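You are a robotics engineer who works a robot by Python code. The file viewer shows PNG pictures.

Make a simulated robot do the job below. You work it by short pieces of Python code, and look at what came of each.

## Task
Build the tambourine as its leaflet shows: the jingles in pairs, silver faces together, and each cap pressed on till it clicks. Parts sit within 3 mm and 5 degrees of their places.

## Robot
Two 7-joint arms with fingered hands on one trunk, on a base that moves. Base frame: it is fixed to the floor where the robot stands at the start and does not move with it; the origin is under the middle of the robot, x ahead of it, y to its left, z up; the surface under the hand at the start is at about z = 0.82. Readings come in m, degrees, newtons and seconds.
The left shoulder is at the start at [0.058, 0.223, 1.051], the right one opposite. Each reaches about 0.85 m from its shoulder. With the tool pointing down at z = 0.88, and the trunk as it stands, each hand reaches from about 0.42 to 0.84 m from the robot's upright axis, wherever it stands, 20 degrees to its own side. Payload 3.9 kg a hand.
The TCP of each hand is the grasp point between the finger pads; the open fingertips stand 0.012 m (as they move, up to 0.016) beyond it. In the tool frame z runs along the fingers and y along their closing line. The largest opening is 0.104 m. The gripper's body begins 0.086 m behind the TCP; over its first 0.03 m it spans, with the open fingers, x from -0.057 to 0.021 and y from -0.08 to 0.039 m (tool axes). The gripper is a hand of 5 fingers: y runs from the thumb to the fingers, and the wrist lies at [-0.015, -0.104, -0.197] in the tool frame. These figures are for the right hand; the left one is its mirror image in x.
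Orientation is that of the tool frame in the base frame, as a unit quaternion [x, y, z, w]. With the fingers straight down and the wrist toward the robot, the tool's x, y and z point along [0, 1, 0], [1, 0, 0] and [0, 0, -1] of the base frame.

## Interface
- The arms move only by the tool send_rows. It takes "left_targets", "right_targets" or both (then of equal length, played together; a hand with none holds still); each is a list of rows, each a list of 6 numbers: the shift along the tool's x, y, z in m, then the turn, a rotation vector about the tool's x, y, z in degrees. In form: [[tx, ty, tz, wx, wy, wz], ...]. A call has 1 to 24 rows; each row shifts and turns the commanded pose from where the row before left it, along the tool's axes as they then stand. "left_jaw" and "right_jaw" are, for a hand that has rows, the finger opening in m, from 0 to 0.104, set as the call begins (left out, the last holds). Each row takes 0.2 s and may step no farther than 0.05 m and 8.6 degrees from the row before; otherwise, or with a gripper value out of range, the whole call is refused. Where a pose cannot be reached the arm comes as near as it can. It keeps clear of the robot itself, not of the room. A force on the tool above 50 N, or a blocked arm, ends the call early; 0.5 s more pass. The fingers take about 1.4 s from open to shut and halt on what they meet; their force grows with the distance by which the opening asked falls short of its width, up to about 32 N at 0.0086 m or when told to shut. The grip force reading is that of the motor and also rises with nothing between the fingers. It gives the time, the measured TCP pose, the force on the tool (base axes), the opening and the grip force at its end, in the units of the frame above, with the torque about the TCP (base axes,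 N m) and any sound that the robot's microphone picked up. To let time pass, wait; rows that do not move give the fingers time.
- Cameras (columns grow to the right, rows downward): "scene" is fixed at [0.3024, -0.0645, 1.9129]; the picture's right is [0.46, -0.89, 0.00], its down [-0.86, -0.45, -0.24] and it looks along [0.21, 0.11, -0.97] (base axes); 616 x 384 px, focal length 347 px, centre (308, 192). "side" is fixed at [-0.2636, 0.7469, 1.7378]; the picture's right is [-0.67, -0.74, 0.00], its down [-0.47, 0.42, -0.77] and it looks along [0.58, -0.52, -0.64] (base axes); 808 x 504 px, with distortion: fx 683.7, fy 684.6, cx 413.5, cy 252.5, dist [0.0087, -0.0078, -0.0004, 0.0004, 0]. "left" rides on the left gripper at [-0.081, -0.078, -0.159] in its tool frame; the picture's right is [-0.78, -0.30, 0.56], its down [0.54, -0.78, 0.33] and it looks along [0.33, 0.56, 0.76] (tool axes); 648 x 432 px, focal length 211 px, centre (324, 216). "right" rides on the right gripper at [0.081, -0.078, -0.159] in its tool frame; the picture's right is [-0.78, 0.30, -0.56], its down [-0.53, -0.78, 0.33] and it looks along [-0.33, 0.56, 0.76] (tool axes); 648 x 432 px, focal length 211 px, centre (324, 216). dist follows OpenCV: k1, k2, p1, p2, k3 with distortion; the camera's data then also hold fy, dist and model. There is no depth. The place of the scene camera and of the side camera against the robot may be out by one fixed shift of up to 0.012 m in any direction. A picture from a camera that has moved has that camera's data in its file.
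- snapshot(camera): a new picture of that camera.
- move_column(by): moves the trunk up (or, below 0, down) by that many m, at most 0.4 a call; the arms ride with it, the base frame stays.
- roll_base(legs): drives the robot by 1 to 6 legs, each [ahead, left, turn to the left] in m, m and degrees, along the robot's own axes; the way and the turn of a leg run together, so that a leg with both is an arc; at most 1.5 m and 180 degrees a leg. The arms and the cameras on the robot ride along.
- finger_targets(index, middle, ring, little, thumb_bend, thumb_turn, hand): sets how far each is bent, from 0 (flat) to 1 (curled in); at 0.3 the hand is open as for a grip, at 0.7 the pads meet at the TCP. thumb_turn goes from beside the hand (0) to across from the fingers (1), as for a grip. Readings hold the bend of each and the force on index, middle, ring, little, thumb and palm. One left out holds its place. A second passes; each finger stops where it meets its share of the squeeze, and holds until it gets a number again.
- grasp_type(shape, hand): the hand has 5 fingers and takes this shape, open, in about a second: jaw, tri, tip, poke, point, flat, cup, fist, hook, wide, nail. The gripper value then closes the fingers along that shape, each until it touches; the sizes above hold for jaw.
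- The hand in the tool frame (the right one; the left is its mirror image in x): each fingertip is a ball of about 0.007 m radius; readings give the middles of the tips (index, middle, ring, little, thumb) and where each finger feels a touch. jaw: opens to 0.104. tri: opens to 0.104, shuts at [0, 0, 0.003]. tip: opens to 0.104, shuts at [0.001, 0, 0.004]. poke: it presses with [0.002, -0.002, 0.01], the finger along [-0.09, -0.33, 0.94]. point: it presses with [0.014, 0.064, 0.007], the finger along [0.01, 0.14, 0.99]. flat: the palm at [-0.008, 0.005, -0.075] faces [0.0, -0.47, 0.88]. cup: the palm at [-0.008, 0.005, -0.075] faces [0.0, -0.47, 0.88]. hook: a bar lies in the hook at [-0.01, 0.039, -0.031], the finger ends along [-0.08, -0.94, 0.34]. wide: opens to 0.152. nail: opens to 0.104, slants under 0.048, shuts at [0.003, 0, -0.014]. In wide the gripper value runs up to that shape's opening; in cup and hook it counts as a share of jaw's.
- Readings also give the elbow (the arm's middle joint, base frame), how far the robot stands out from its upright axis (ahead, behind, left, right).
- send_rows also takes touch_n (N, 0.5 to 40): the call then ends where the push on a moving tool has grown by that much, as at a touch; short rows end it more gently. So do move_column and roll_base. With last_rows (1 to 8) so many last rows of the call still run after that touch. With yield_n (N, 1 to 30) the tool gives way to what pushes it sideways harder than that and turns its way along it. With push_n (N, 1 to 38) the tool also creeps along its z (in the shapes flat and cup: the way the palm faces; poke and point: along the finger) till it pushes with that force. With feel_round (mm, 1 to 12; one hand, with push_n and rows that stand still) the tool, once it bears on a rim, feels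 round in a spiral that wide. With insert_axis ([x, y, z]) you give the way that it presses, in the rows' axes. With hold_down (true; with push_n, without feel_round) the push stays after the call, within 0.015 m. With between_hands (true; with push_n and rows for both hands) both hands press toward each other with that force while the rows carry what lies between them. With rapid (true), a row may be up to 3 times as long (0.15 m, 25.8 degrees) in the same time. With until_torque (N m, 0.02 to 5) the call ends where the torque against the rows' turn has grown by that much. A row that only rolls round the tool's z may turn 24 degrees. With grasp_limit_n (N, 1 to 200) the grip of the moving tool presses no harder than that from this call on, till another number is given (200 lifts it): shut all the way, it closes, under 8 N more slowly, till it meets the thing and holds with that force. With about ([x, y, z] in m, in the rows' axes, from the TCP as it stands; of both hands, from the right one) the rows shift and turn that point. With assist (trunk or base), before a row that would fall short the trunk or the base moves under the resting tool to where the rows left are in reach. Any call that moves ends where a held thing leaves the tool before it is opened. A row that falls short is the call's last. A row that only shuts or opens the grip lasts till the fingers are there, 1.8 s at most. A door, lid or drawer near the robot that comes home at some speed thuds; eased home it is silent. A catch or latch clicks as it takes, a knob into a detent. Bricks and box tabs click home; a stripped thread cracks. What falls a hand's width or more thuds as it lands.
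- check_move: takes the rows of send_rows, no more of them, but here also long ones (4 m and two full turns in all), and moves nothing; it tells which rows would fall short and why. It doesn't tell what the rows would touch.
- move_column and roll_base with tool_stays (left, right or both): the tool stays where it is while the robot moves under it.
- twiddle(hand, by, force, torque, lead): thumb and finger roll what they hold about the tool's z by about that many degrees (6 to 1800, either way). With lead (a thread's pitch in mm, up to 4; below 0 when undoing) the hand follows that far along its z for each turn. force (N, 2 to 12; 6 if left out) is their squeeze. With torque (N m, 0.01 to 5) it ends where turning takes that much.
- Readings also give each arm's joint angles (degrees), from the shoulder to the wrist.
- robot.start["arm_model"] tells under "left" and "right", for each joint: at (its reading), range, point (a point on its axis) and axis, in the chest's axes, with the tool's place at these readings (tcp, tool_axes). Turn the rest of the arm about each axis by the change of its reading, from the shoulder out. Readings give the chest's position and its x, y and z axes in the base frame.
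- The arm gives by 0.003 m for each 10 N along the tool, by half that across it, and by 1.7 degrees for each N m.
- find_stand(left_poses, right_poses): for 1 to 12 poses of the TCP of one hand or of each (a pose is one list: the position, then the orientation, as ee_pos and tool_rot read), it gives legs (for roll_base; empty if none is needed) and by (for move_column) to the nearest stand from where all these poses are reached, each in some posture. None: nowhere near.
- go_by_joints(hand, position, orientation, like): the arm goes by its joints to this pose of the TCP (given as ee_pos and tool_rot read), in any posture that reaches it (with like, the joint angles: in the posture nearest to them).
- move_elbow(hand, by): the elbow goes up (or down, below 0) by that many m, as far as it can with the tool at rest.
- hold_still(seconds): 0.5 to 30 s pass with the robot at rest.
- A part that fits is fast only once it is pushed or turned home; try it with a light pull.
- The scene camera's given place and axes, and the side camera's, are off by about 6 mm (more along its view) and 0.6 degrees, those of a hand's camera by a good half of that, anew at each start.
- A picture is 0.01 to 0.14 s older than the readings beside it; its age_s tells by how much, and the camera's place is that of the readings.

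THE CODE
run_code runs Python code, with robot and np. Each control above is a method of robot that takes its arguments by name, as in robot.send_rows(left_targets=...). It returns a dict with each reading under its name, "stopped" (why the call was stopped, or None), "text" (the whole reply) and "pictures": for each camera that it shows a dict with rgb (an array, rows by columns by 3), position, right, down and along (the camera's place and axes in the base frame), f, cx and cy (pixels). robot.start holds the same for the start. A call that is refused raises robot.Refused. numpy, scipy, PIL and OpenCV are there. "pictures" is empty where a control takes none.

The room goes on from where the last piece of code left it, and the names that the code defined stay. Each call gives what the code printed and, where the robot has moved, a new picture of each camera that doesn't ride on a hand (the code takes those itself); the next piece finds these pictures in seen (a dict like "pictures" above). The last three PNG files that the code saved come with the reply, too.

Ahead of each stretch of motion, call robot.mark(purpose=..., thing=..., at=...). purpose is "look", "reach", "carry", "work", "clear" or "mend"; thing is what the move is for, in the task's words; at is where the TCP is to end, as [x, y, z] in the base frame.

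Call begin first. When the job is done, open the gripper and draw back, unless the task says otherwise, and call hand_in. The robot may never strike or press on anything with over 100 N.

Request:
begin()

```text
The code runs in /workdir/runs/start0.
clock: 0.0
left_ee_pos: [0.5932, 0.114, 1.1275]
left_tool_rot: [0.706, 0.708, -0.001, 0.0]
left_ft_force: [0.3, -0.8, -0.4]
left_ft_torque: [0.01, 0.02, 0.0]
left_gripper_width: 0.1035
left_grasp_force: 0.0
left_shape: jaw
left_bend: [0.3, 0.3, 0.3, 0.3, 0.3, 0.97]
left_finger forces: [0.0, 0.1, 0.1, 0.0, 0.1, 0.0]
left_fingertips: [[-0.0061, 0.0576, 0.0033], [0.0102, 0.0585, 0.004], [0.0281, 0.0603, 0.0], [0.0425, 0.0572, -0.0189], [0.0003, -0.0591, 0.0019]]
left_joint angles: [108.4, 17.8, -48.1, 77.1, 54.0, -111.6, 42.1]
left_elbow: [0.3678, 0.3087, 1.1105]
right_ee_pos: [0.5578, -0.2758, 1.1021]
right_tool_rot: [0.707, 0.707, 0.0, -0.001]
right_ft_force: [-1.5, -0.5, -0.1]
right_ft_torque: [0.03, -0.01, 0.03]
right_gripper_width: 0.1033
right_grasp_force: 0.1
right_shape: jaw
right_bend: [0.3, 0.3, 0.3, 0.3, 0.3, 0.97]
right_finger forces: [0.0, 0.0, 0.0, 0.0, 0.0, 0.0]
right_fingertips: [[0.0058, 0.058, 0.0021], [-0.011, 0.0596, 0.0042], [-0.0283, 0.059, -0.0006], [-0.0432, 0.0569, -0.0191], [0.0003, -0.059, 0.0008]]
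right_joint angles: [106.8, 45.8, -52.0, 91.3, -110.7, 105.1, -144.1]
right_elbow: [0.2946, -0.4452, 1.0912]
trunk travel left (down, up): [-0.175, 0.216]
robot x, y, heading: [-0.0033, -0.0019, 0.0]
stands out: [0.67, 0.423, 0.388, 0.527]
chest position: [0.0198, -0.0008, 1.0571]
chest axes: [[0.9856, 0.0001, -0.1692], [0.0, 1.0, 0.0009], [0.1692, -0.0008, 0.9856]]
at 0 s; pictures: scene, side
```

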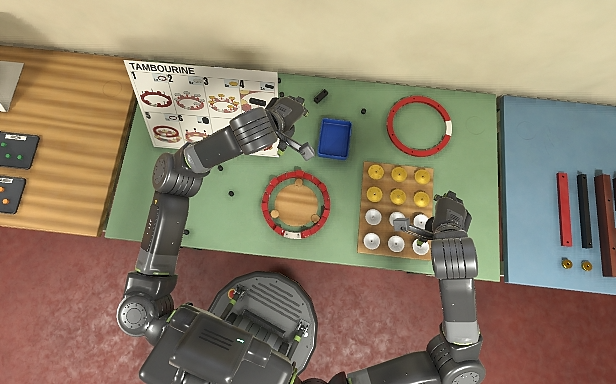

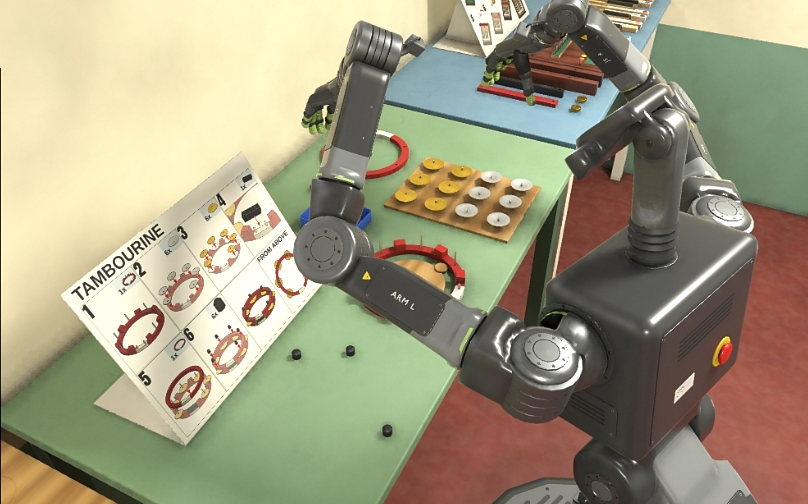

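```python
from PIL import Image
import cv2, json
print(robot.start.keys())
P={}
for c in ['scene','side','left','right']:
    r=robot.snapshot(camera=c)
    p=r['pictures'][c]; P[c]=p
    print(c,{k:(v if k!='rgb' else v.shape) for k,v in p.items()})
    Image.fromarray(p['rgb']).save(f'{c}0.png')
def crop(p,box,s,name):
    im=Image.fromarray(p['rgb'] if isinstance(p,dict) else p).crop(box)
    im=im.resize((int(im.width*s),int(im.height*s)),Image.BICUBIC); im.save(name)
crop(P['side'],(50,140,350,460),4,'a.png')
crop(P['left'],(0,0,648,432),2,'b.png')
crop(P['right'],(0,0,648,432),2,'c.png')
print(robot.start['arm_model'])
```

```text
dict_keys(['stopped', 'text', 'clock', 'left_ee_pos', 'left_tool_rot', 'left_ft_force', 'left_ft_torque', 'left_gripper_width', 'left_grasp_force', 'left_shape', 'left_bend', 'left_finger forces', 'left_fingertips', 'left_joint angles', 'left_elbow', 'right_ee_pos', 'right_tool_rot', 'right_ft_force', 'right_ft_torque', 'right_gripper_width', 'right_grasp_force', 'right_shape', 'right_bend', 'right_finger forces', 'right_fingertips', 'right_joint angles', 'right_elbow', 'trunk travel left (down, up)', 'robot x, y, heading', 'stands out', 'chest position', 'chest axes', 'pictures', 'arm_model'])
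scene {'position': array([ 0.3024, -0.0645,  1.9129]), 'right': array([ 0.4581, -0.8889,  0.    ]), 'down': array([-0.8635, -0.445 , -0.2375]), 'along': array([ 0.2111,  0.1088, -0.9714]), 'f': 347.0, 'cx': 308.0, 'cy': 192.0, 'age_s': 0.091, 'rgb': (384, 616, 3)}
side {'position': array([-0.2636,  0.7469,  1.7378]), 'right': array([-0.6673, -0.7448,  0.    ]), 'down': array([-0.4733,  0.424 , -0.7722]), 'along': array([ 0.5751, -0.5152, -0.6354]), 'f': 683.7, 'cx': 413.5, 'cy': 252.5, 'fy': 684.6, 'dist': array([ 0.0087, -0.0078, -0.0004,  0.0004,  0.    ]), 'model': 'radial', 'age_s': 0.081, 'rgb': (504, 808, 3)}
left {'position': array([0.5151, 0.0324, 1.2876]), 'right': array([-0.2965, -0.7771, -0.5552]), 'down': array([-0.7785,  0.5334, -0.331 ]), 'along': array([ 0.5533,  0.334 , -0.7631]), 'f': 211.4, 'cx': 324.0, 'cy': 216.0, 'age_s': 0.051, 'rgb': (432, 648, 3)}
right {'position': array([ 0.4796, -0.193 ,  1.2589]), 'right': array([ 0.2977, -0.7768,  0.5549]), 'down': array([-0.7782, -0.5341, -0.3302]), 'along': array([ 0.5529, -0.3335, -0.7636]), 'f': 211.4, 'cx': 324.0, 'cy': 216.0, 'age_s': 0.045, 'rgb': (432, 648, 3)}
{'left': {'at': [108.36, 17.77, -48.12, 77.11, 53.96, -111.59, 42.13], 'range': [[-66.0, 170.0], [-23.0, 147.0], [-147.0, 147.0], [2.0, 144.0], [-164.0, 164.0], [-115.0, 115.0], [-172.0, 172.0]], 'point': [[0.0371, 0.1544, 0.0002], [0.0371, 0.2239, 0.0001], [0.1259, 0.2539, 0.0298], [0.3331, 0.3098, 0.1132], [0.3705, 0.2587, 0.189], [0.4126, 0.1307, 0.3444], [0.4527, 0.1307, 0.3067]], 'axis': [[-0.0001, -1.0, 0.0008], [-0.3175, 0.0008, 0.9483], [-0.9031, -0.3052, -0.3021], [0.4294, -0.6364, -0.6408], [-0.2048, 0.6224, -0.7554], [-0.4586, -0.7428, -0.4878], [-0.7287, 0.0002, 0.6848]], 'slides': [False, False, False, False, False, False, False],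 'tcp': [0.549, 0.1156, 0.1677], 'tool_axes': [[-0.0011, 1.0, -0.0014], [0.9855, 0.0013, 0.1698], [0.1698, -0.0012, -0.9855]]}, 'right': {'at': [106.83, 45.76, -52.03, 91.27, -110.68, 105.11, -144.14], 'range': [[-66.0, 170.0], [-23.0, 147.0], [-147.0, 147.0], [2.0, 144.0], [-164.0, 164.0], [-115.0, 115.0], [-172.0, 172.0]], 'point': [[0.0371, -0.1526, 0.0004], [0.0371, -0.2222, 0.0005], [0.1026, -0.2926, 0.0206], [0.2628, -0.4458, 0.0825], [0.3098, -0.4051, 0.1593], [0.3809, -0.2886, 0.3132], [0.4209, -0.2886, 0.2755]], 'axis': [[-0.0001, -1.0, 0.0008], [0.2921, -0.0008, -0.9564], [0.6671, -0.7163, 0.2044], [-0.6519, -0.4286, 0.6256], [0.3456, 0.5664, 0.7482], [-0.4012, 0.8099, -0.4278], [0.7289, -0.0005, -0.6846]], 'slides': [False, False, False, False, False, False, False], 'tcp': [0.5173, -0.2738, 0.1365], 'tool_axes': [[-0.0002, 1.0, -0.001], [0.9854, 0.0003, 0.1701], [0.1701, -0.0009, -0.9854]]}}
at 0 s; pictures: a.png, b.png, c.png
```

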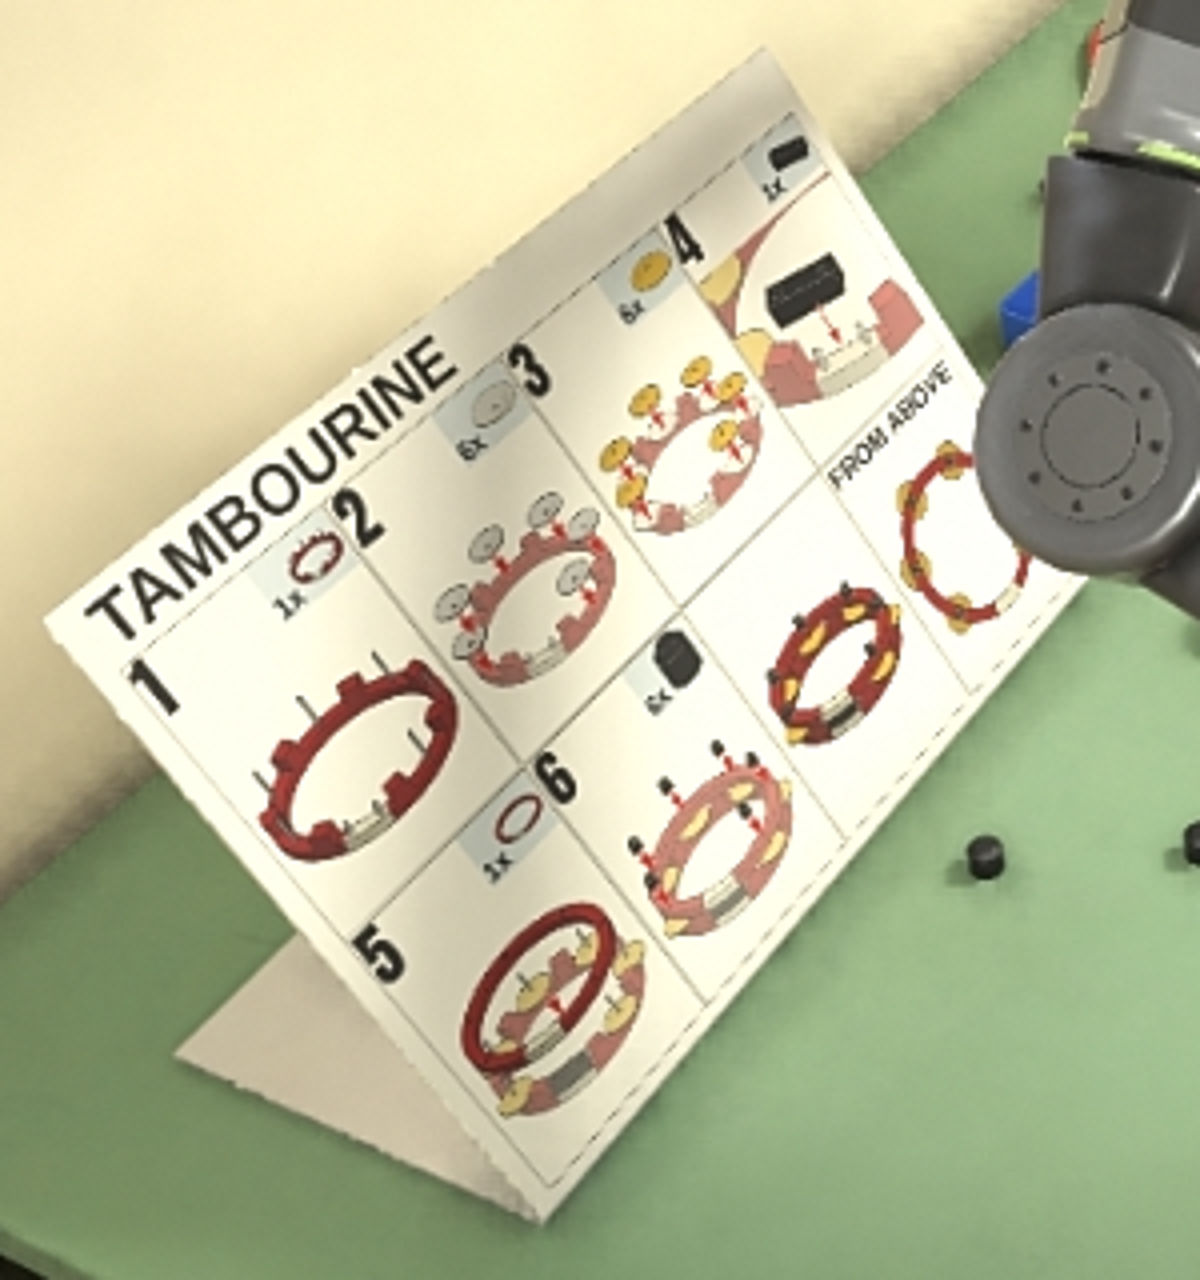

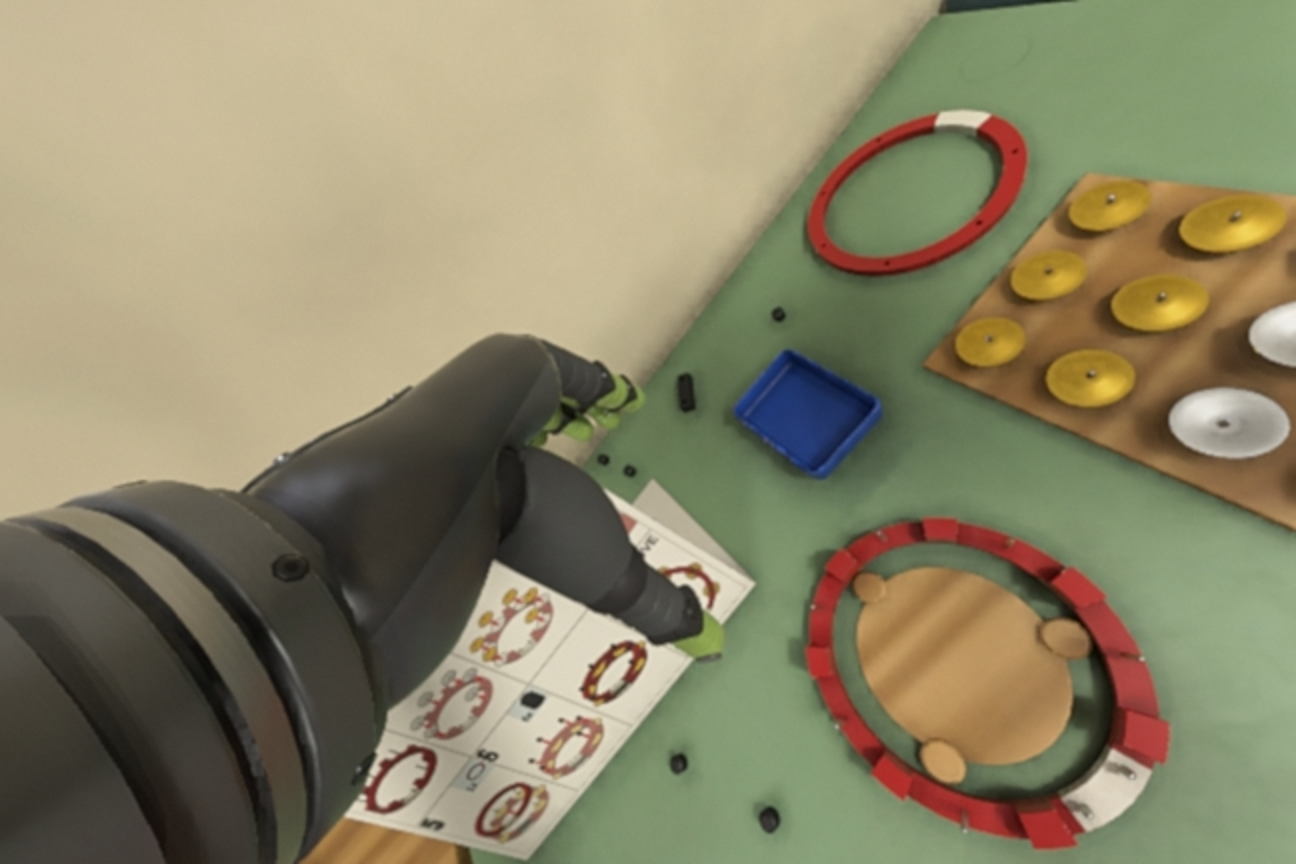

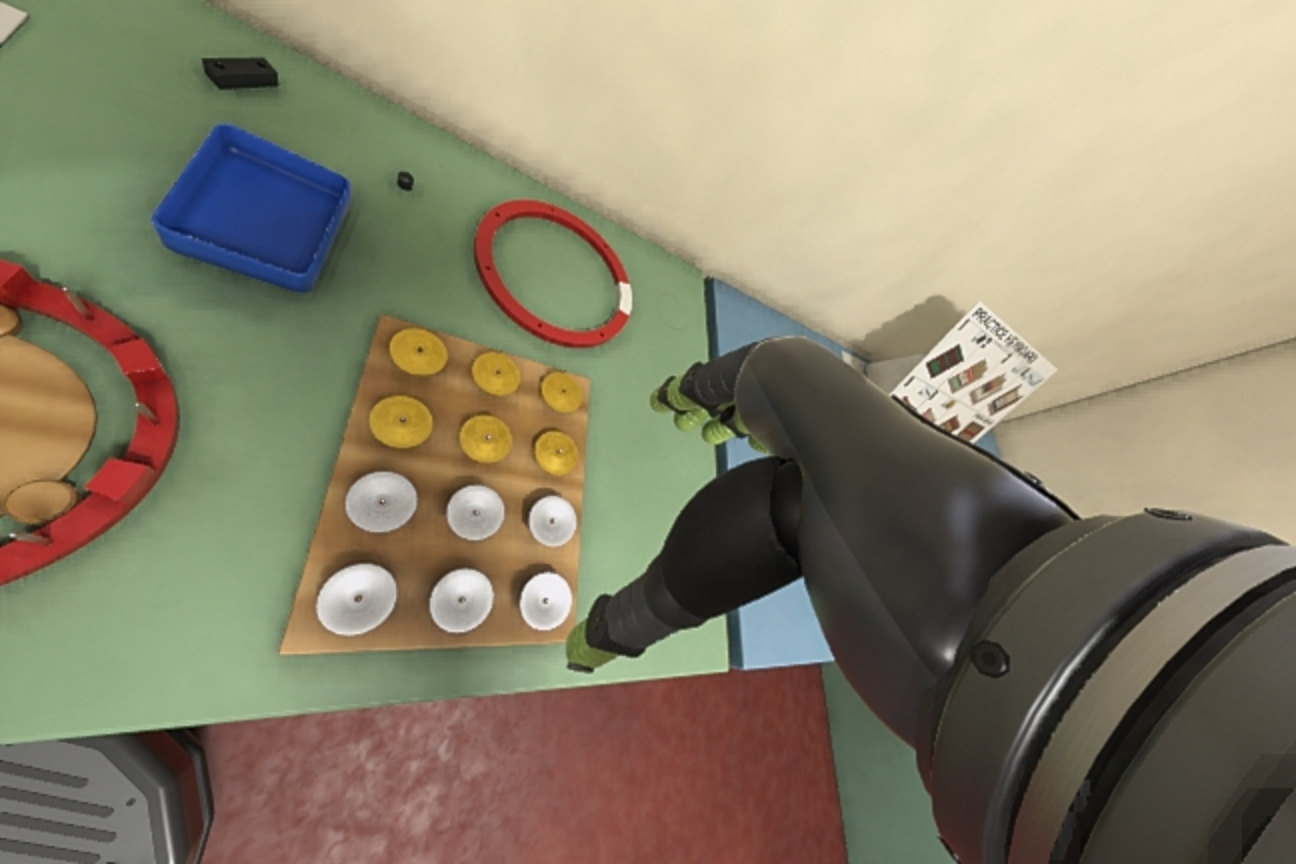

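```python
crop(P['scene'],(110,50,290,170),7,'a.png')
crop(P['scene'],(240,70,480,270),6,'b.png')
crop(P['side'],(300,110,560,330),5,'c.png')
```

```text
at 0 s; pictures: a.png, b.png, c.png
```

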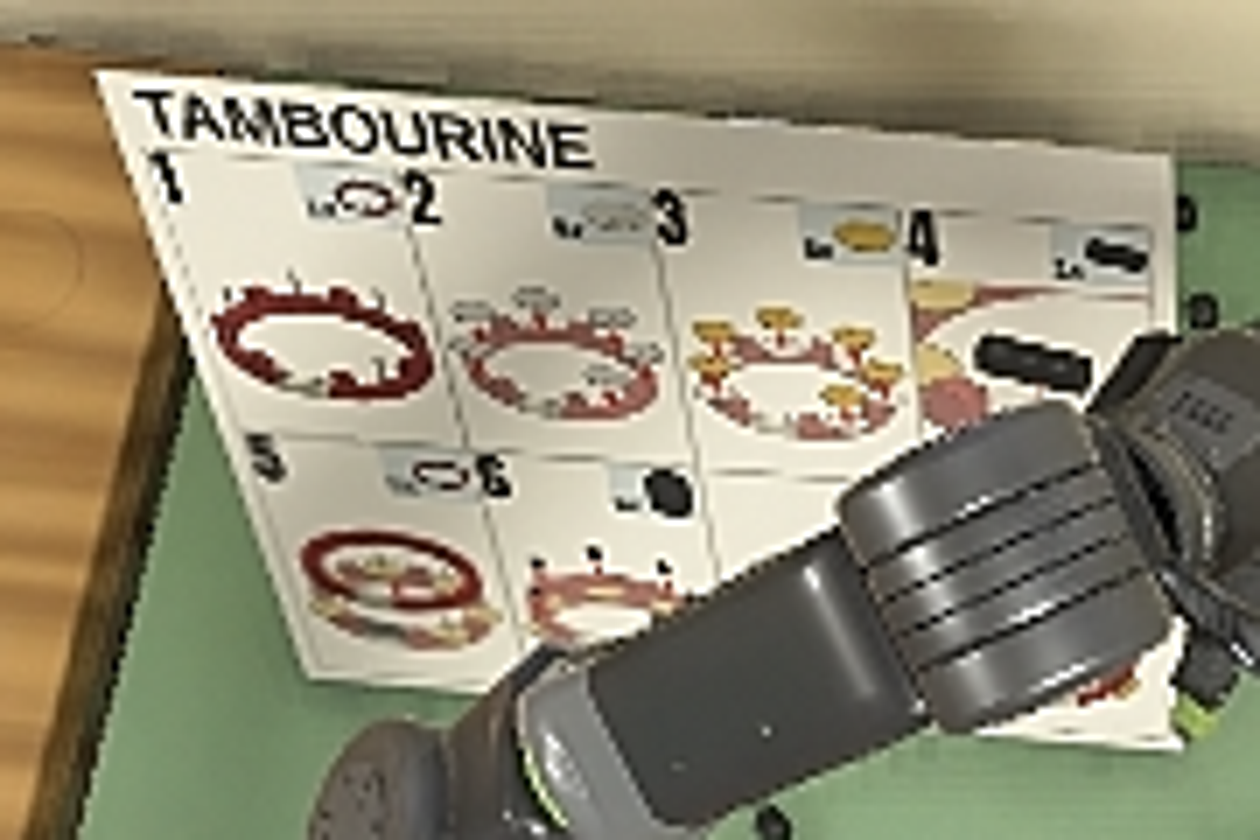

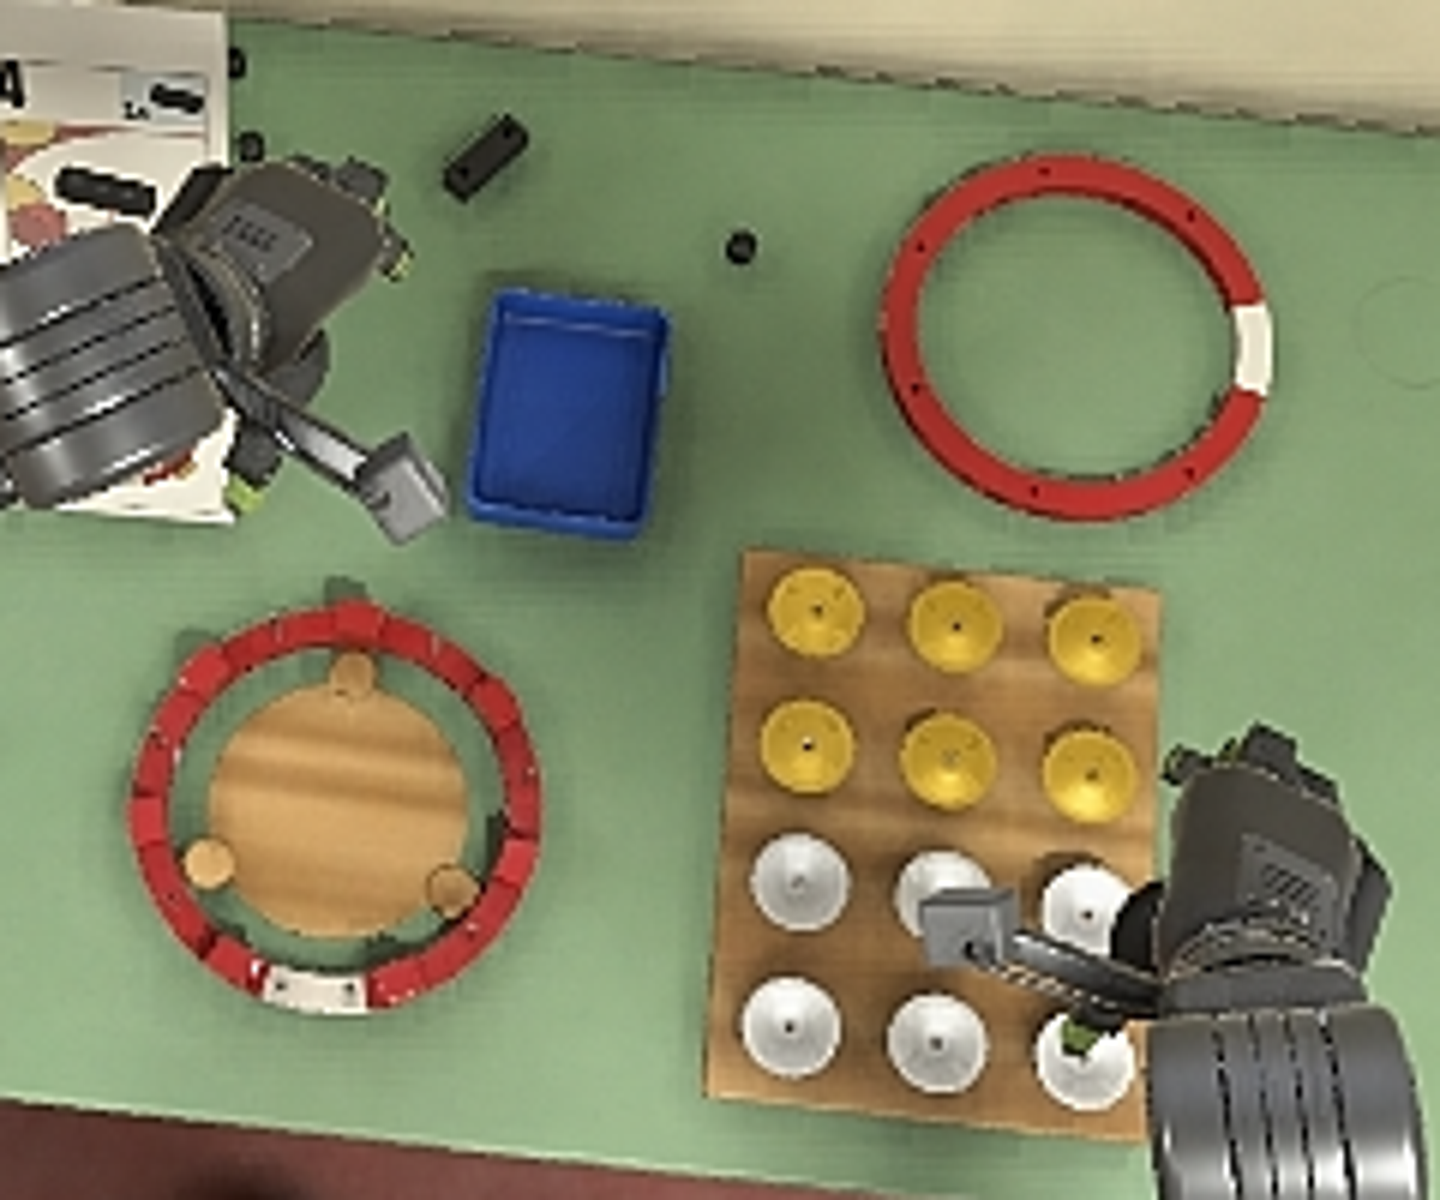

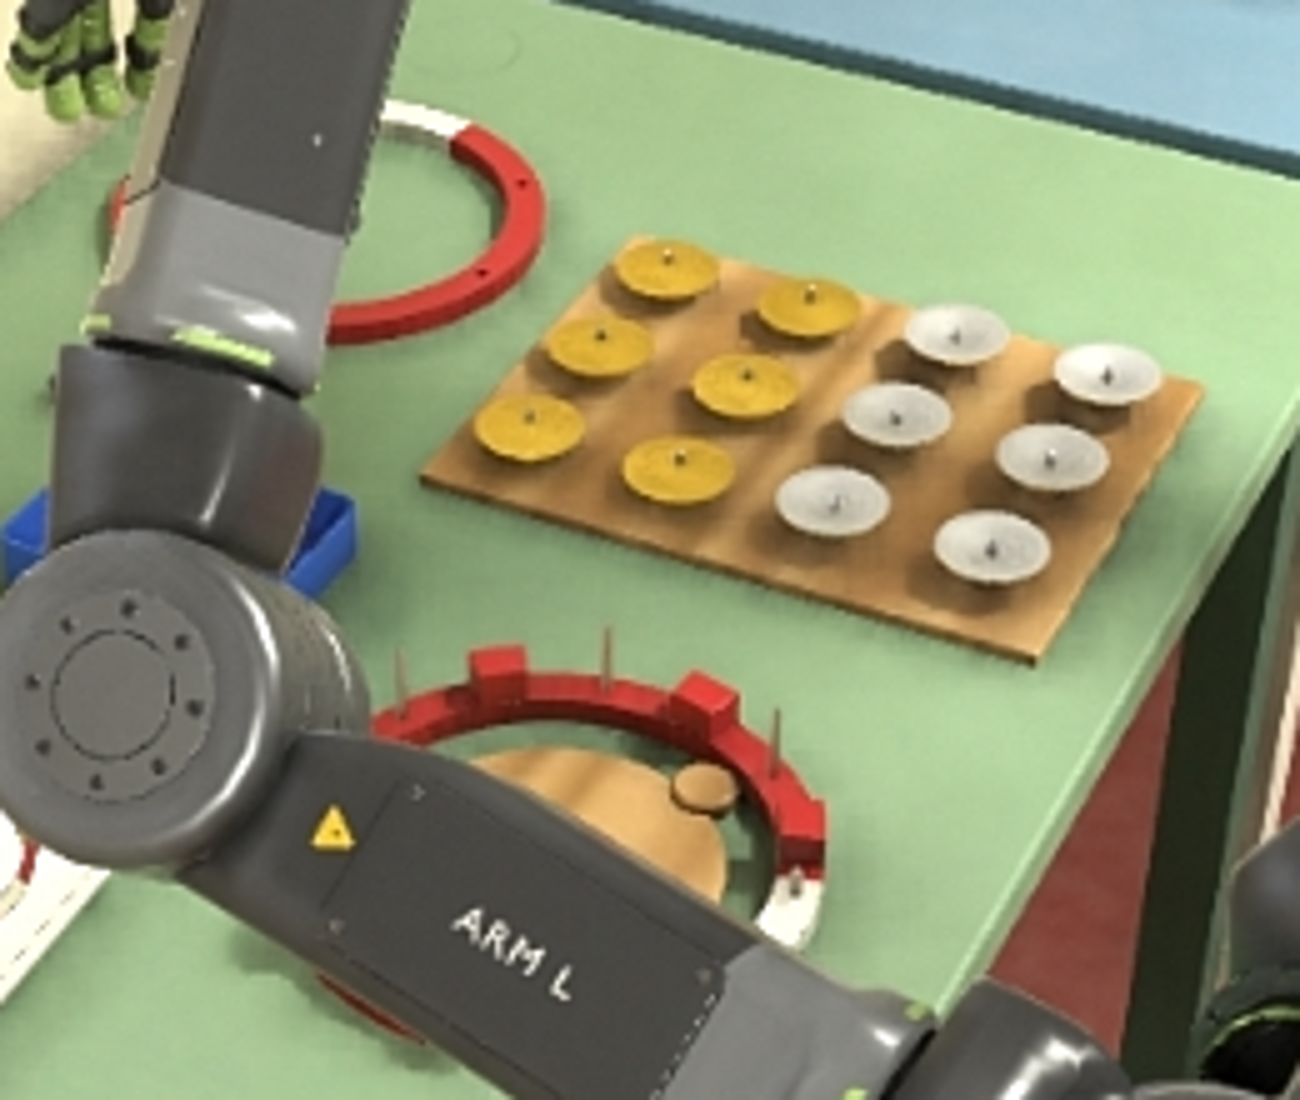

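```python
crop(P['left'],(390,245,600,432),6,'a.png')
crop(P['right'],(130,145,310,335),7,'b.png')
crop(P['left'],(450,70,648,250),6,'c.png')
```

```text
at 0 s; pictures: a.png, b.png, c.png
```

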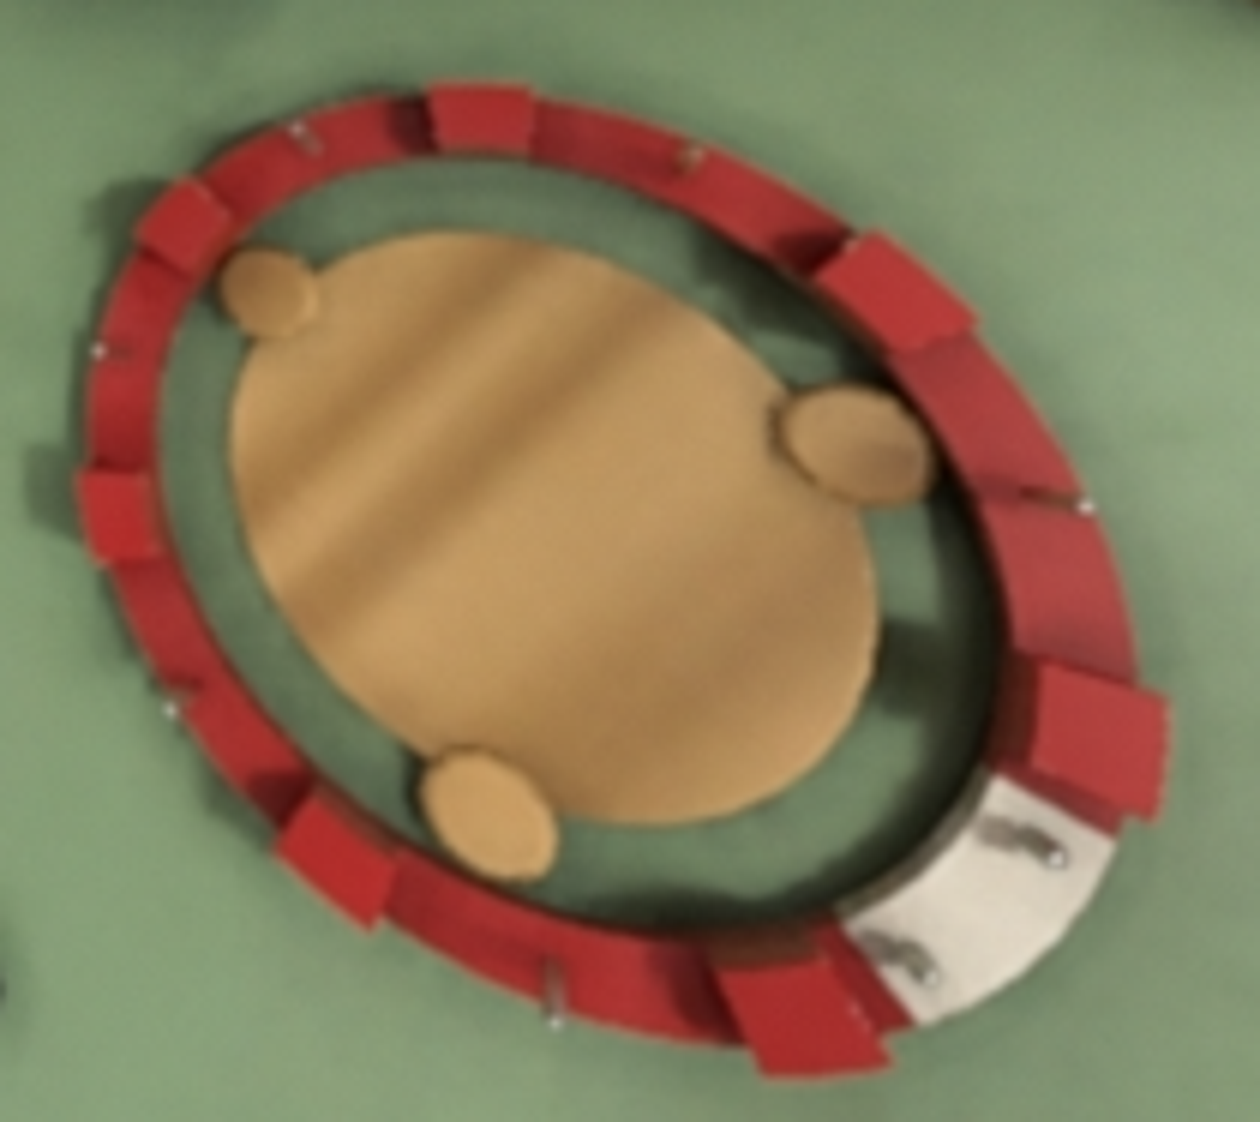

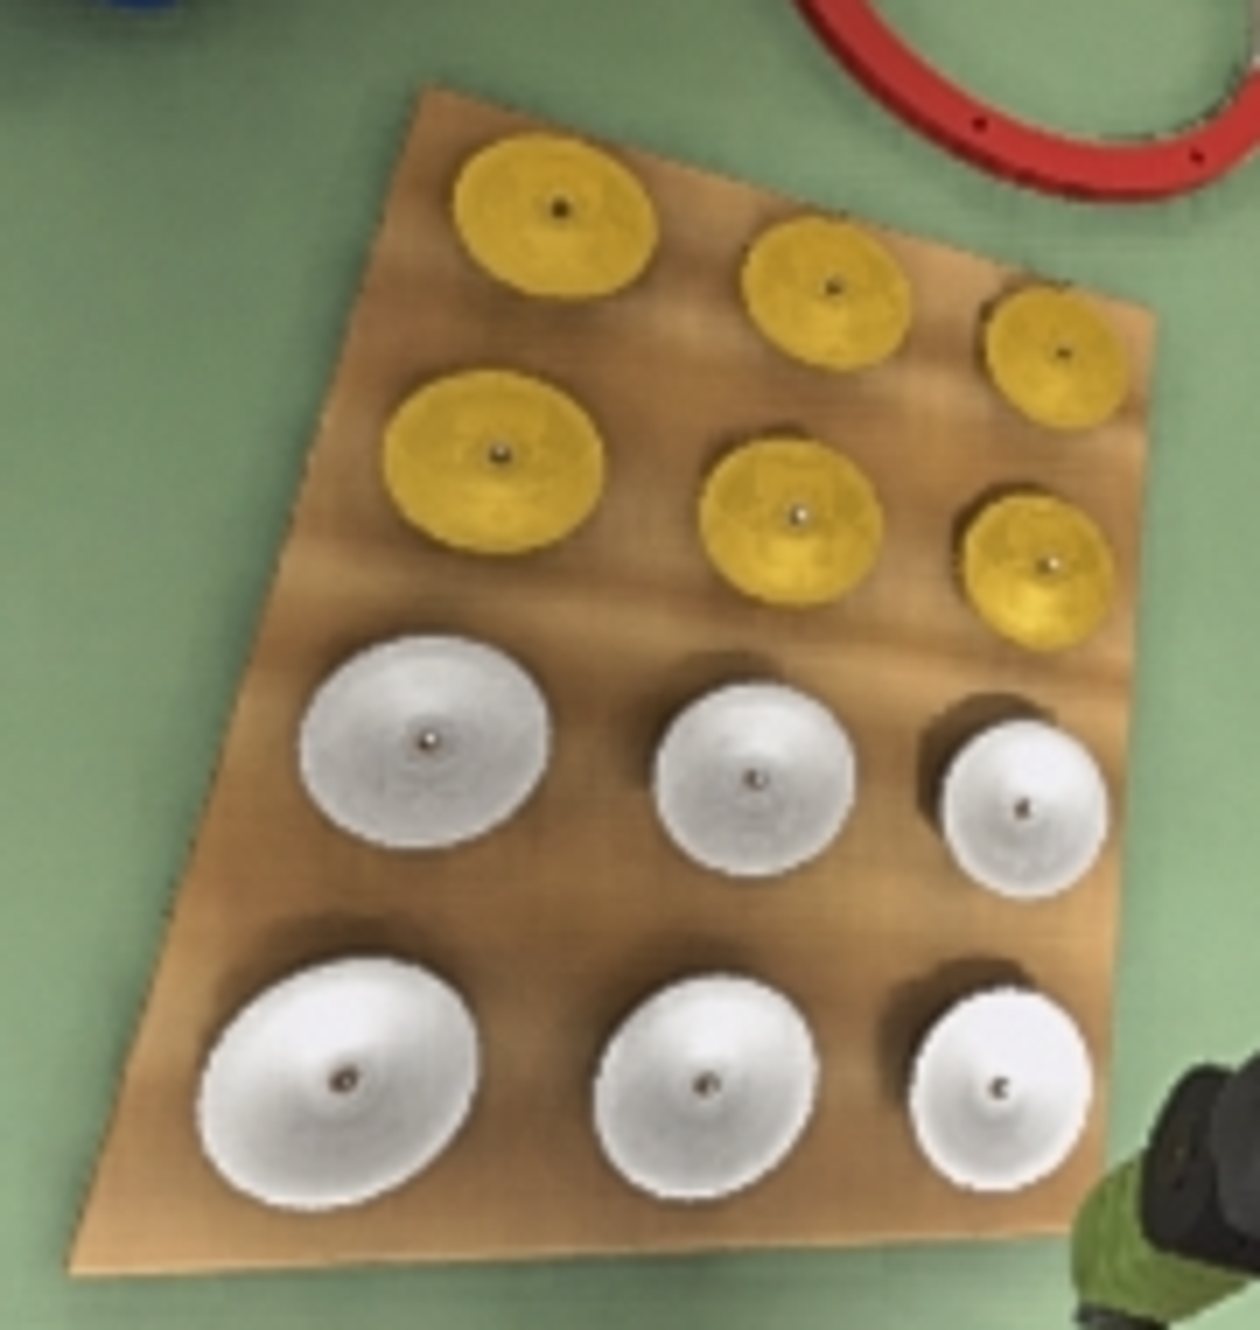

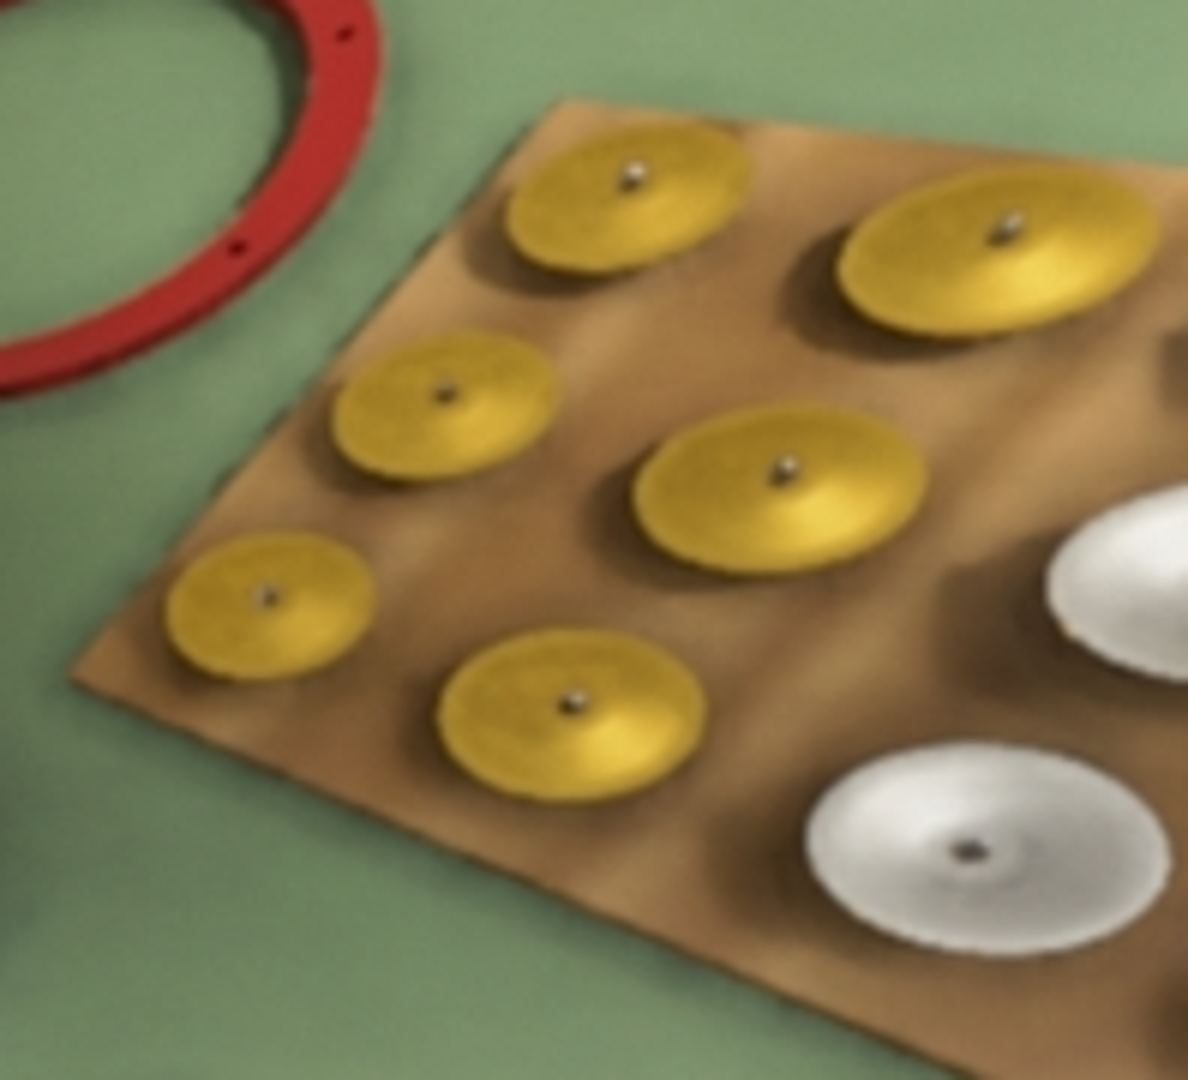

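```python
from scipy.spatial.transform import Rotation as Rot
from scipy.optimize import least_squares
np.set_printoptions(precision=4,suppress=True,linewidth=170)
def camR(p):
    M=np.array([p['right'],p['down'],p['along']],float); u,s,v=np.linalg.svd(M); return u@v
def proj(p,X):
    X=np.atleast_2d(X); c=(X-p['position'])@camR(p).T
    x=c[:,0]/c[:,2]; y=c[:,1]/c[:,2]
    if 'dist' in p:
        k1,k2,p1,p2,k3=p['dist']; r2=x*x+y*y; d=1+k1*r2+k2*r2*r2+k3*r2**3
        x,y=x*d+2*p1*x*y+p2*(r2+2*x*x), y*d+p1*(r2+2*y*y)+2*p2*x*y
    return np.c_[p['f']*x+p['cx'],p.get('fy',p['f'])*y+p['cy']]
def ray(p,uv):
    uv=np.atleast_2d(np.array(uv,float))
    x=(uv[:,0]-p['cx'])/p['f']; y=(uv[:,1]-p['cy'])/p.get('fy',p['f'])
    if 'dist' in p:
        k1,k2,p1,p2,k3=p['dist']; x0,y0=x.copy(),y.copy()
        for _ in range(5):
            r2=x*x+y*y; d=1+k1*r2+k2*r2*r2+k3*r2**3
            x,y=(x0-2*p1*x*y-p2*(r2+2*x*x))/d,(y0-p1*(r2+2*y*y)-2*p2*x*y)/d
    d=np.c_[x,y,np.ones(len(x))]@camR(p); return d/np.linalg.norm(d,axis=1)[:,None]
def onz(p,uv,z):
    d=ray(p,uv); t=(z-p['position'][2])/d[:,2]; return (p['position']+d*t[:,None]).squeeze()
def tri(obs):
    A=np.zeros((3,3)); b=np.zeros(3)
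    for p,uv in obs:
        d=ray(p,uv)[0]; M=np.eye(3)-np.outer(d,d); A+=M; b+=M@p['position']
    X=np.linalg.solve(A,b)
    r=least_squares(lambda X:np.concatenate([proj(p,X)[0]-uv for p,uv in obs]),X)
    return r.x,r.fun
# pixel coordinates here are continuous: pixel i spans i..i+1
def un(box,s,pts): return {k:np.array([box[0]+v[0]/s,box[1]+v[1]/s]) for k,v in pts.items()}
O={}
O['scene']=un((240,70),6,dict(g00=(818,609),g01=(957,625),g02=(1096,638),g10=(807,746),g11=(950,760),g12=(1091,775),s00=(798,880),s02=(1087,914),s10=(789,1026),s11=(936,1043),
  h1=(1190,472),h2=(1035,490),h3=(916,387),h4=(920,246),h5=(1045,172),h6=(1191,215),c4=(741,247),c5=(251,146),blk=(487,157),t0=(745,547),t1=(1163,592),t3=(705,1096)))
O['side']=un((300,110),5,dict(g00=(530,412),g01=(601,332),g02=(668,255),g10=(680,455),g11=(747,372),g12=(811,291),s00=(836,497),s01=(897,414),s02=(957,334),s10=(993,545),s11=(1050,455),s12=(1108,370),
  h1=(521,183),h2=(482,273),t0=(420,476),t1=(640,235),t2=(1205,382),t3=(1036,657),p1=(777,710),p2=(608,628),p3=(400,648)))
O['right']=un((130,145),7,dict(g00=(561,208),g01=(834,287),g02=(1064,352),g10=(500,453),g11=(799,515),g12=(1051,564),s00=(430,740),s01=(757,778),s02=(1026,807),s10=(347,1080),s11=(710,1084),s12=(1003,1087),
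  h1=(1197,157),h2=(980,124),t0=(425,87),t1=(1160,315),t3=(68,1274)))
O['left']=un((450,70),6,dict(g00=(266,594),g01=(446,389),g02=(636,171),g10=(575,699),g11=(789,464),g12=(1013,222),s00=(975,848),h1=(346,33),h2=(237,247),t0=(70,677),t1=(565,98)))
O['left'].update(un((390,245),6,dict(p1=(1087,506),p2=(697,153),p3=(297,130),p4=(98,351),p5=(170,709),p6=(556,1021),q1=(1058,858),q2=(934,978))))
keys=sorted(set(k for c in O for k in O[c]))
X0={}
for k in keys:
    ob=[(P[c],O[c][k]) for c in O if k in O[c]]
    if len(ob)>1:
        X,r=tri(ob); X0[k]=X; print(k,X,np.round(r,1))
for k in ['p4','p5','p6','q1','q2']: print(k,onz(P['left'],O['left'][k],0.87))
for k in ['h3','h4','h5','h6','c4','c5','blk']: print(k,onz(P['scene'],O['scene'][k],0.83))
for uv in [(296,354),(350,350),(387,431)]: print(onz(P['side'],uv,0.827))
```

```text
g00 [ 0.7015 -0.1166  0.8532] [ 3.4 -1.4  7.1 -1.2  0.4 -0.  -4.6  2.6]
g01 [ 0.7256 -0.1852  0.8578] [ 3.4 -1.4  7.8 -2.2  0.2 -0.4 -4.   2.9]
g02 [ 0.7482 -0.2513  0.8653] [ 3.1 -1.2  8.2 -3.3 -0.  -0.9 -3.2  3. ]
g10 [ 0.6296 -0.1442  0.8586] [ 4.1 -1.3  7.7 -2.9  0.3  0.2 -4.3  3.2]
g11 [ 0.6546 -0.2117  0.8637] [ 3.8 -1.3  8.  -4.   0.1 -0.3 -3.3  3.4]
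g12 [ 0.6786 -0.2766  0.8698] [ 3.2 -1.5  7.7 -4.3 -0.7 -0.7 -2.2  2.8]
h1 [ 0.8685 -0.2621  0.8436] [ 2.5 -1.5  7.8 -1.7 -0.2 -0.4 -4.   2.2]
h2 [ 0.8229 -0.1933  0.8393] [ 3.1 -1.5  7.  -1.4 -0.   0.1 -4.4  2.4]
p1 [ 0.4605 -0.0402  0.8684] [ 9.4 -2.1 -4.   0.1]
p2 [ 0.5494 -0.027   0.8611] [ 8.2 -0.4 -4.5 -0.6]
p3 [0.5969 0.0515 0.8599] [ 6.2  1.2 -4.6 -1.4]
s00 [ 0.5604 -0.1705  0.862 ] [ 4.3 -0.5  7.  -3.7 -0.2  0.2 -3.2  2.7]
s01 [ 0.596  -0.2369  0.8448] [ 3.5  1.  -0.3 -2.9]
s02 [ 0.6191 -0.3034  0.8488] [ 2.3 -2.7  4.   0.7 -2.2 -1.8]
s10 [ 0.4953 -0.1936  0.8472] [ 2.9 -2.   4.2  1.2 -1.6 -2.2]
s11 [ 0.5223 -0.262   0.8495] [ 2.6 -2.5  4.6  0.8 -2.1 -2.2]
s12 [ 0.5511 -0.3316  0.8516] [ 3.8  0.1 -1.  -2.8]
t0 [ 0.7237 -0.0665  0.8282] [ 3.  -1.1  6.4 -0.7  0.6  0.8 -5.8  2.4]
t1 [ 0.7978 -0.2766  0.8418] [ 2.7 -1.1  7.2 -2.6 -0.8 -0.4 -3.2  2.1]
t3 [ 0.4464 -0.1706  0.8267] [ 2.3 -2.2  4.5  1.  -1.4 -2.1]
p4 [0.5584 0.1267 0.87  ]
p5 [0.4744 0.153  0.87  ]
p6 [0.4024 0.1033 0.87  ]
q1 [0.41   0.0017 0.87  ]
q2 [0.3972 0.0333 0.87  ]
h3 [ 0.8438 -0.1044  0.83  ]
h4 [ 0.9235 -0.0715  0.83  ]
h5 [ 0.9987 -0.1164  0.83  ]
h6 [ 1.0119 -0.201   0.83  ]
c4 [0.8763 0.0186 0.83  ]
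c5 [0.8047 0.2959 0.83  ]
blk [0.8607 0.1722 0.83  ]
[0.489  0.3529 0.827 ]
[0.4325 0.2756 0.827 ]
[0.2563 0.3378 0.827 ]
at 0 s; pictures: none, as the robot has not moved
```

```python
import time
CAL={c:np.zeros(6) for c in ['scene','side','left','right']}  # shift (m) and turn (rad), in the camera's own axes
def fix(p,c,cal=None):
    v=CAL[c] if cal is None else cal
    R=camR(p); q=dict(p); q['position']=p['position']+v[:3]@R
    R2=Rot.from_rotvec(v[3:]).as_matrix().T@R
    q['right'],q['down'],q['along']=R2; return q
cams=['scene','side','left','right']
ks=[k for k in keys if sum(k in O[c] for c in O)>1]
SIG={'scene':np.r_[[.008]*2,.012,[np.radians(.6)]*3],'side':np.r_[[.008]*2,.012,[np.radians(.6)]*3],'left':np.r_[[.003]*3,[np.radians(.35)]*3],'right':np.r_[[.003]*3,[np.radians(.35)]*3]}
def res(x):
    r=[]; X=dict(zip(ks,x[24:].reshape(-1,3)))
    for i,c in enumerate(cams):
        v=x[6*i:6*i+6]; q=fix(P[c],c,v); r.append(v/SIG[c])
        kk=[k for k in ks if k in O[c]]
        r.append(((proj(q,np.array([X[k] for k in kk]))-np.array([O[c][k] for k in kk]))/0.4).ravel())
    for g in 'gs':
        z=np.array([X[k][2] for k in ks if k[0]==g]); r.append((z-z.mean())/0.0005)
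    z=np.array([X[k][2] for k in ks if k[0]=='t']); r.append((z-z.mean())/0.0005)
    return np.concatenate(r)
s=least_squares(res,np.r_[np.zeros(24),np.concatenate([X0[k] for k in ks])],loss='soft_l1')
print(np.std(s.fun))
for i,c in enumerate(cams):
    CAL[c]=s.x[6*i:6*i+6]; print(c,CAL[c][:3]*1000,np.degrees(CAL[c][3:]))
X1=dict(zip(ks,s.x[24:].reshape(-1,3)))
for k in ks: print(k,X1[k],[np.round(proj(fix(P[c],c),X1[k])[0]-O[c][k],1) for c in cams if k in O[c]])
```

```text
0.5647836247737241
scene [ 6.3933 -2.8658 -4.6795] [-0.0701  0.2961 -0.3672]
side [ 6.7236 -3.971   4.4321] [-0.0681  0.3443  0.3409]
left [-1.6884  5.513   0.5042] [ 0.3887 -0.6357  0.181 ]
right [1.3327 0.1075 1.0889] [-0.192   0.1163 -0.1128]
g00 [ 0.7027 -0.1184  0.8503] [array([-0.1, -0.1]), array([-0. ,  0.1]), array([ 0.4, -0.1]), array([-0.1, -0.3])]
g01 [ 0.7296 -0.1881  0.8503] [array([-0.1, -0.3]), array([ 0.2, -0. ]), array([0.2, 0.1]), array([ 0. , -0.4])]
g02 [ 0.7568 -0.2583  0.8506] [array([0.2, 0.1]), array([ 0.4, -0. ]), array([-0.1,  0.5]), array([ 0.4, -0.1])]
g10 [ 0.6326 -0.1458  0.8504] [array([ 0.3, -0.4]), array([-0.1, -0.1]), array([0.1, 0.3]), array([0., 0.])]
g11 [ 0.6598 -0.2158  0.8505] [array([ 0.2, -0.1]), array([ 0.2, -0.3]), array([-0. ,  0.7]), array([ 0.2, -0. ])]
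g12 [ 0.6873 -0.2859  0.8506] [array([ 0.5, -0.1]), array([0.1, 0.1]), array([-0.1,  0.1]), array([-0.1,  0.1])]
h1 [ 0.876  -0.2683  0.8339] [array([-0.3, -0. ]), array([0.2, 0.2]), array([-0.2, -0.3]), array([0. , 0.1])]
h2 [ 0.8261 -0.1967  0.8342] [array([-0.1,  0.1]), array([-0.1, -0. ]), array([-0. , -0.2]), array([-0. ,  0.1])]
p1 [ 0.4604 -0.0351  0.8684] [array([ 0.3, -0.1]), array([-0.1,  0. ])]
p2 [ 0.5464 -0.0223  0.8669] [array([ 0.1, -0. ]), array([-0.1, -0. ])]
p3 [0.5901 0.0536 0.8714] [array([-0.1, -0. ]), array([0.1, 0. ])]
s00 [ 0.5634 -0.1726  0.8494] [array([0.1, 0.4]), array([-0.9,  0.6]), array([ 0.2, -0.2]), array([-0.2, -0.2])]
s01 [ 0.5901 -0.2426  0.8493] [array([-0. , -0.1]), array([-0.,  0.])]
s02 [ 0.6175 -0.3121  0.8493] [array([-0. ,  0.1]), array([-0.2, -0.3]), array([-0. ,  0.1])]
s10 [ 0.4934 -0.2002  0.8493] [array([0.1, 0.2]), array([-0.2, -0. ]), array([-0.,  0.])]
s11 [ 0.5207 -0.2698  0.8494] [array([-0., -0.]), array([0.2, 0. ]), array([-0. , -0.1])]
s12 [ 0.5477 -0.3397  0.8494] [array([-0.1,  0.3]), array([0.1, 0. ])]
t0 [ 0.7231 -0.069   0.8284] [array([-0.2,  0.3]), array([-0. , -0.2]), array([-0.4, -0.1]), array([0. , 0.4])]
t1 [ 0.8069 -0.2839  0.8283] [array([-0. ,  0.2]), array([-0.6,  0.1]), array([ 0.1, -0.5]), array([-0.4,  0.1])]
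t3 [ 0.4446 -0.177   0.8283] [array([-0.5, -0.3]), array([ 0.1, -0. ]), array([0.1, 0.1])]
at 0 s; pictures: none, as the robot has not moved
```

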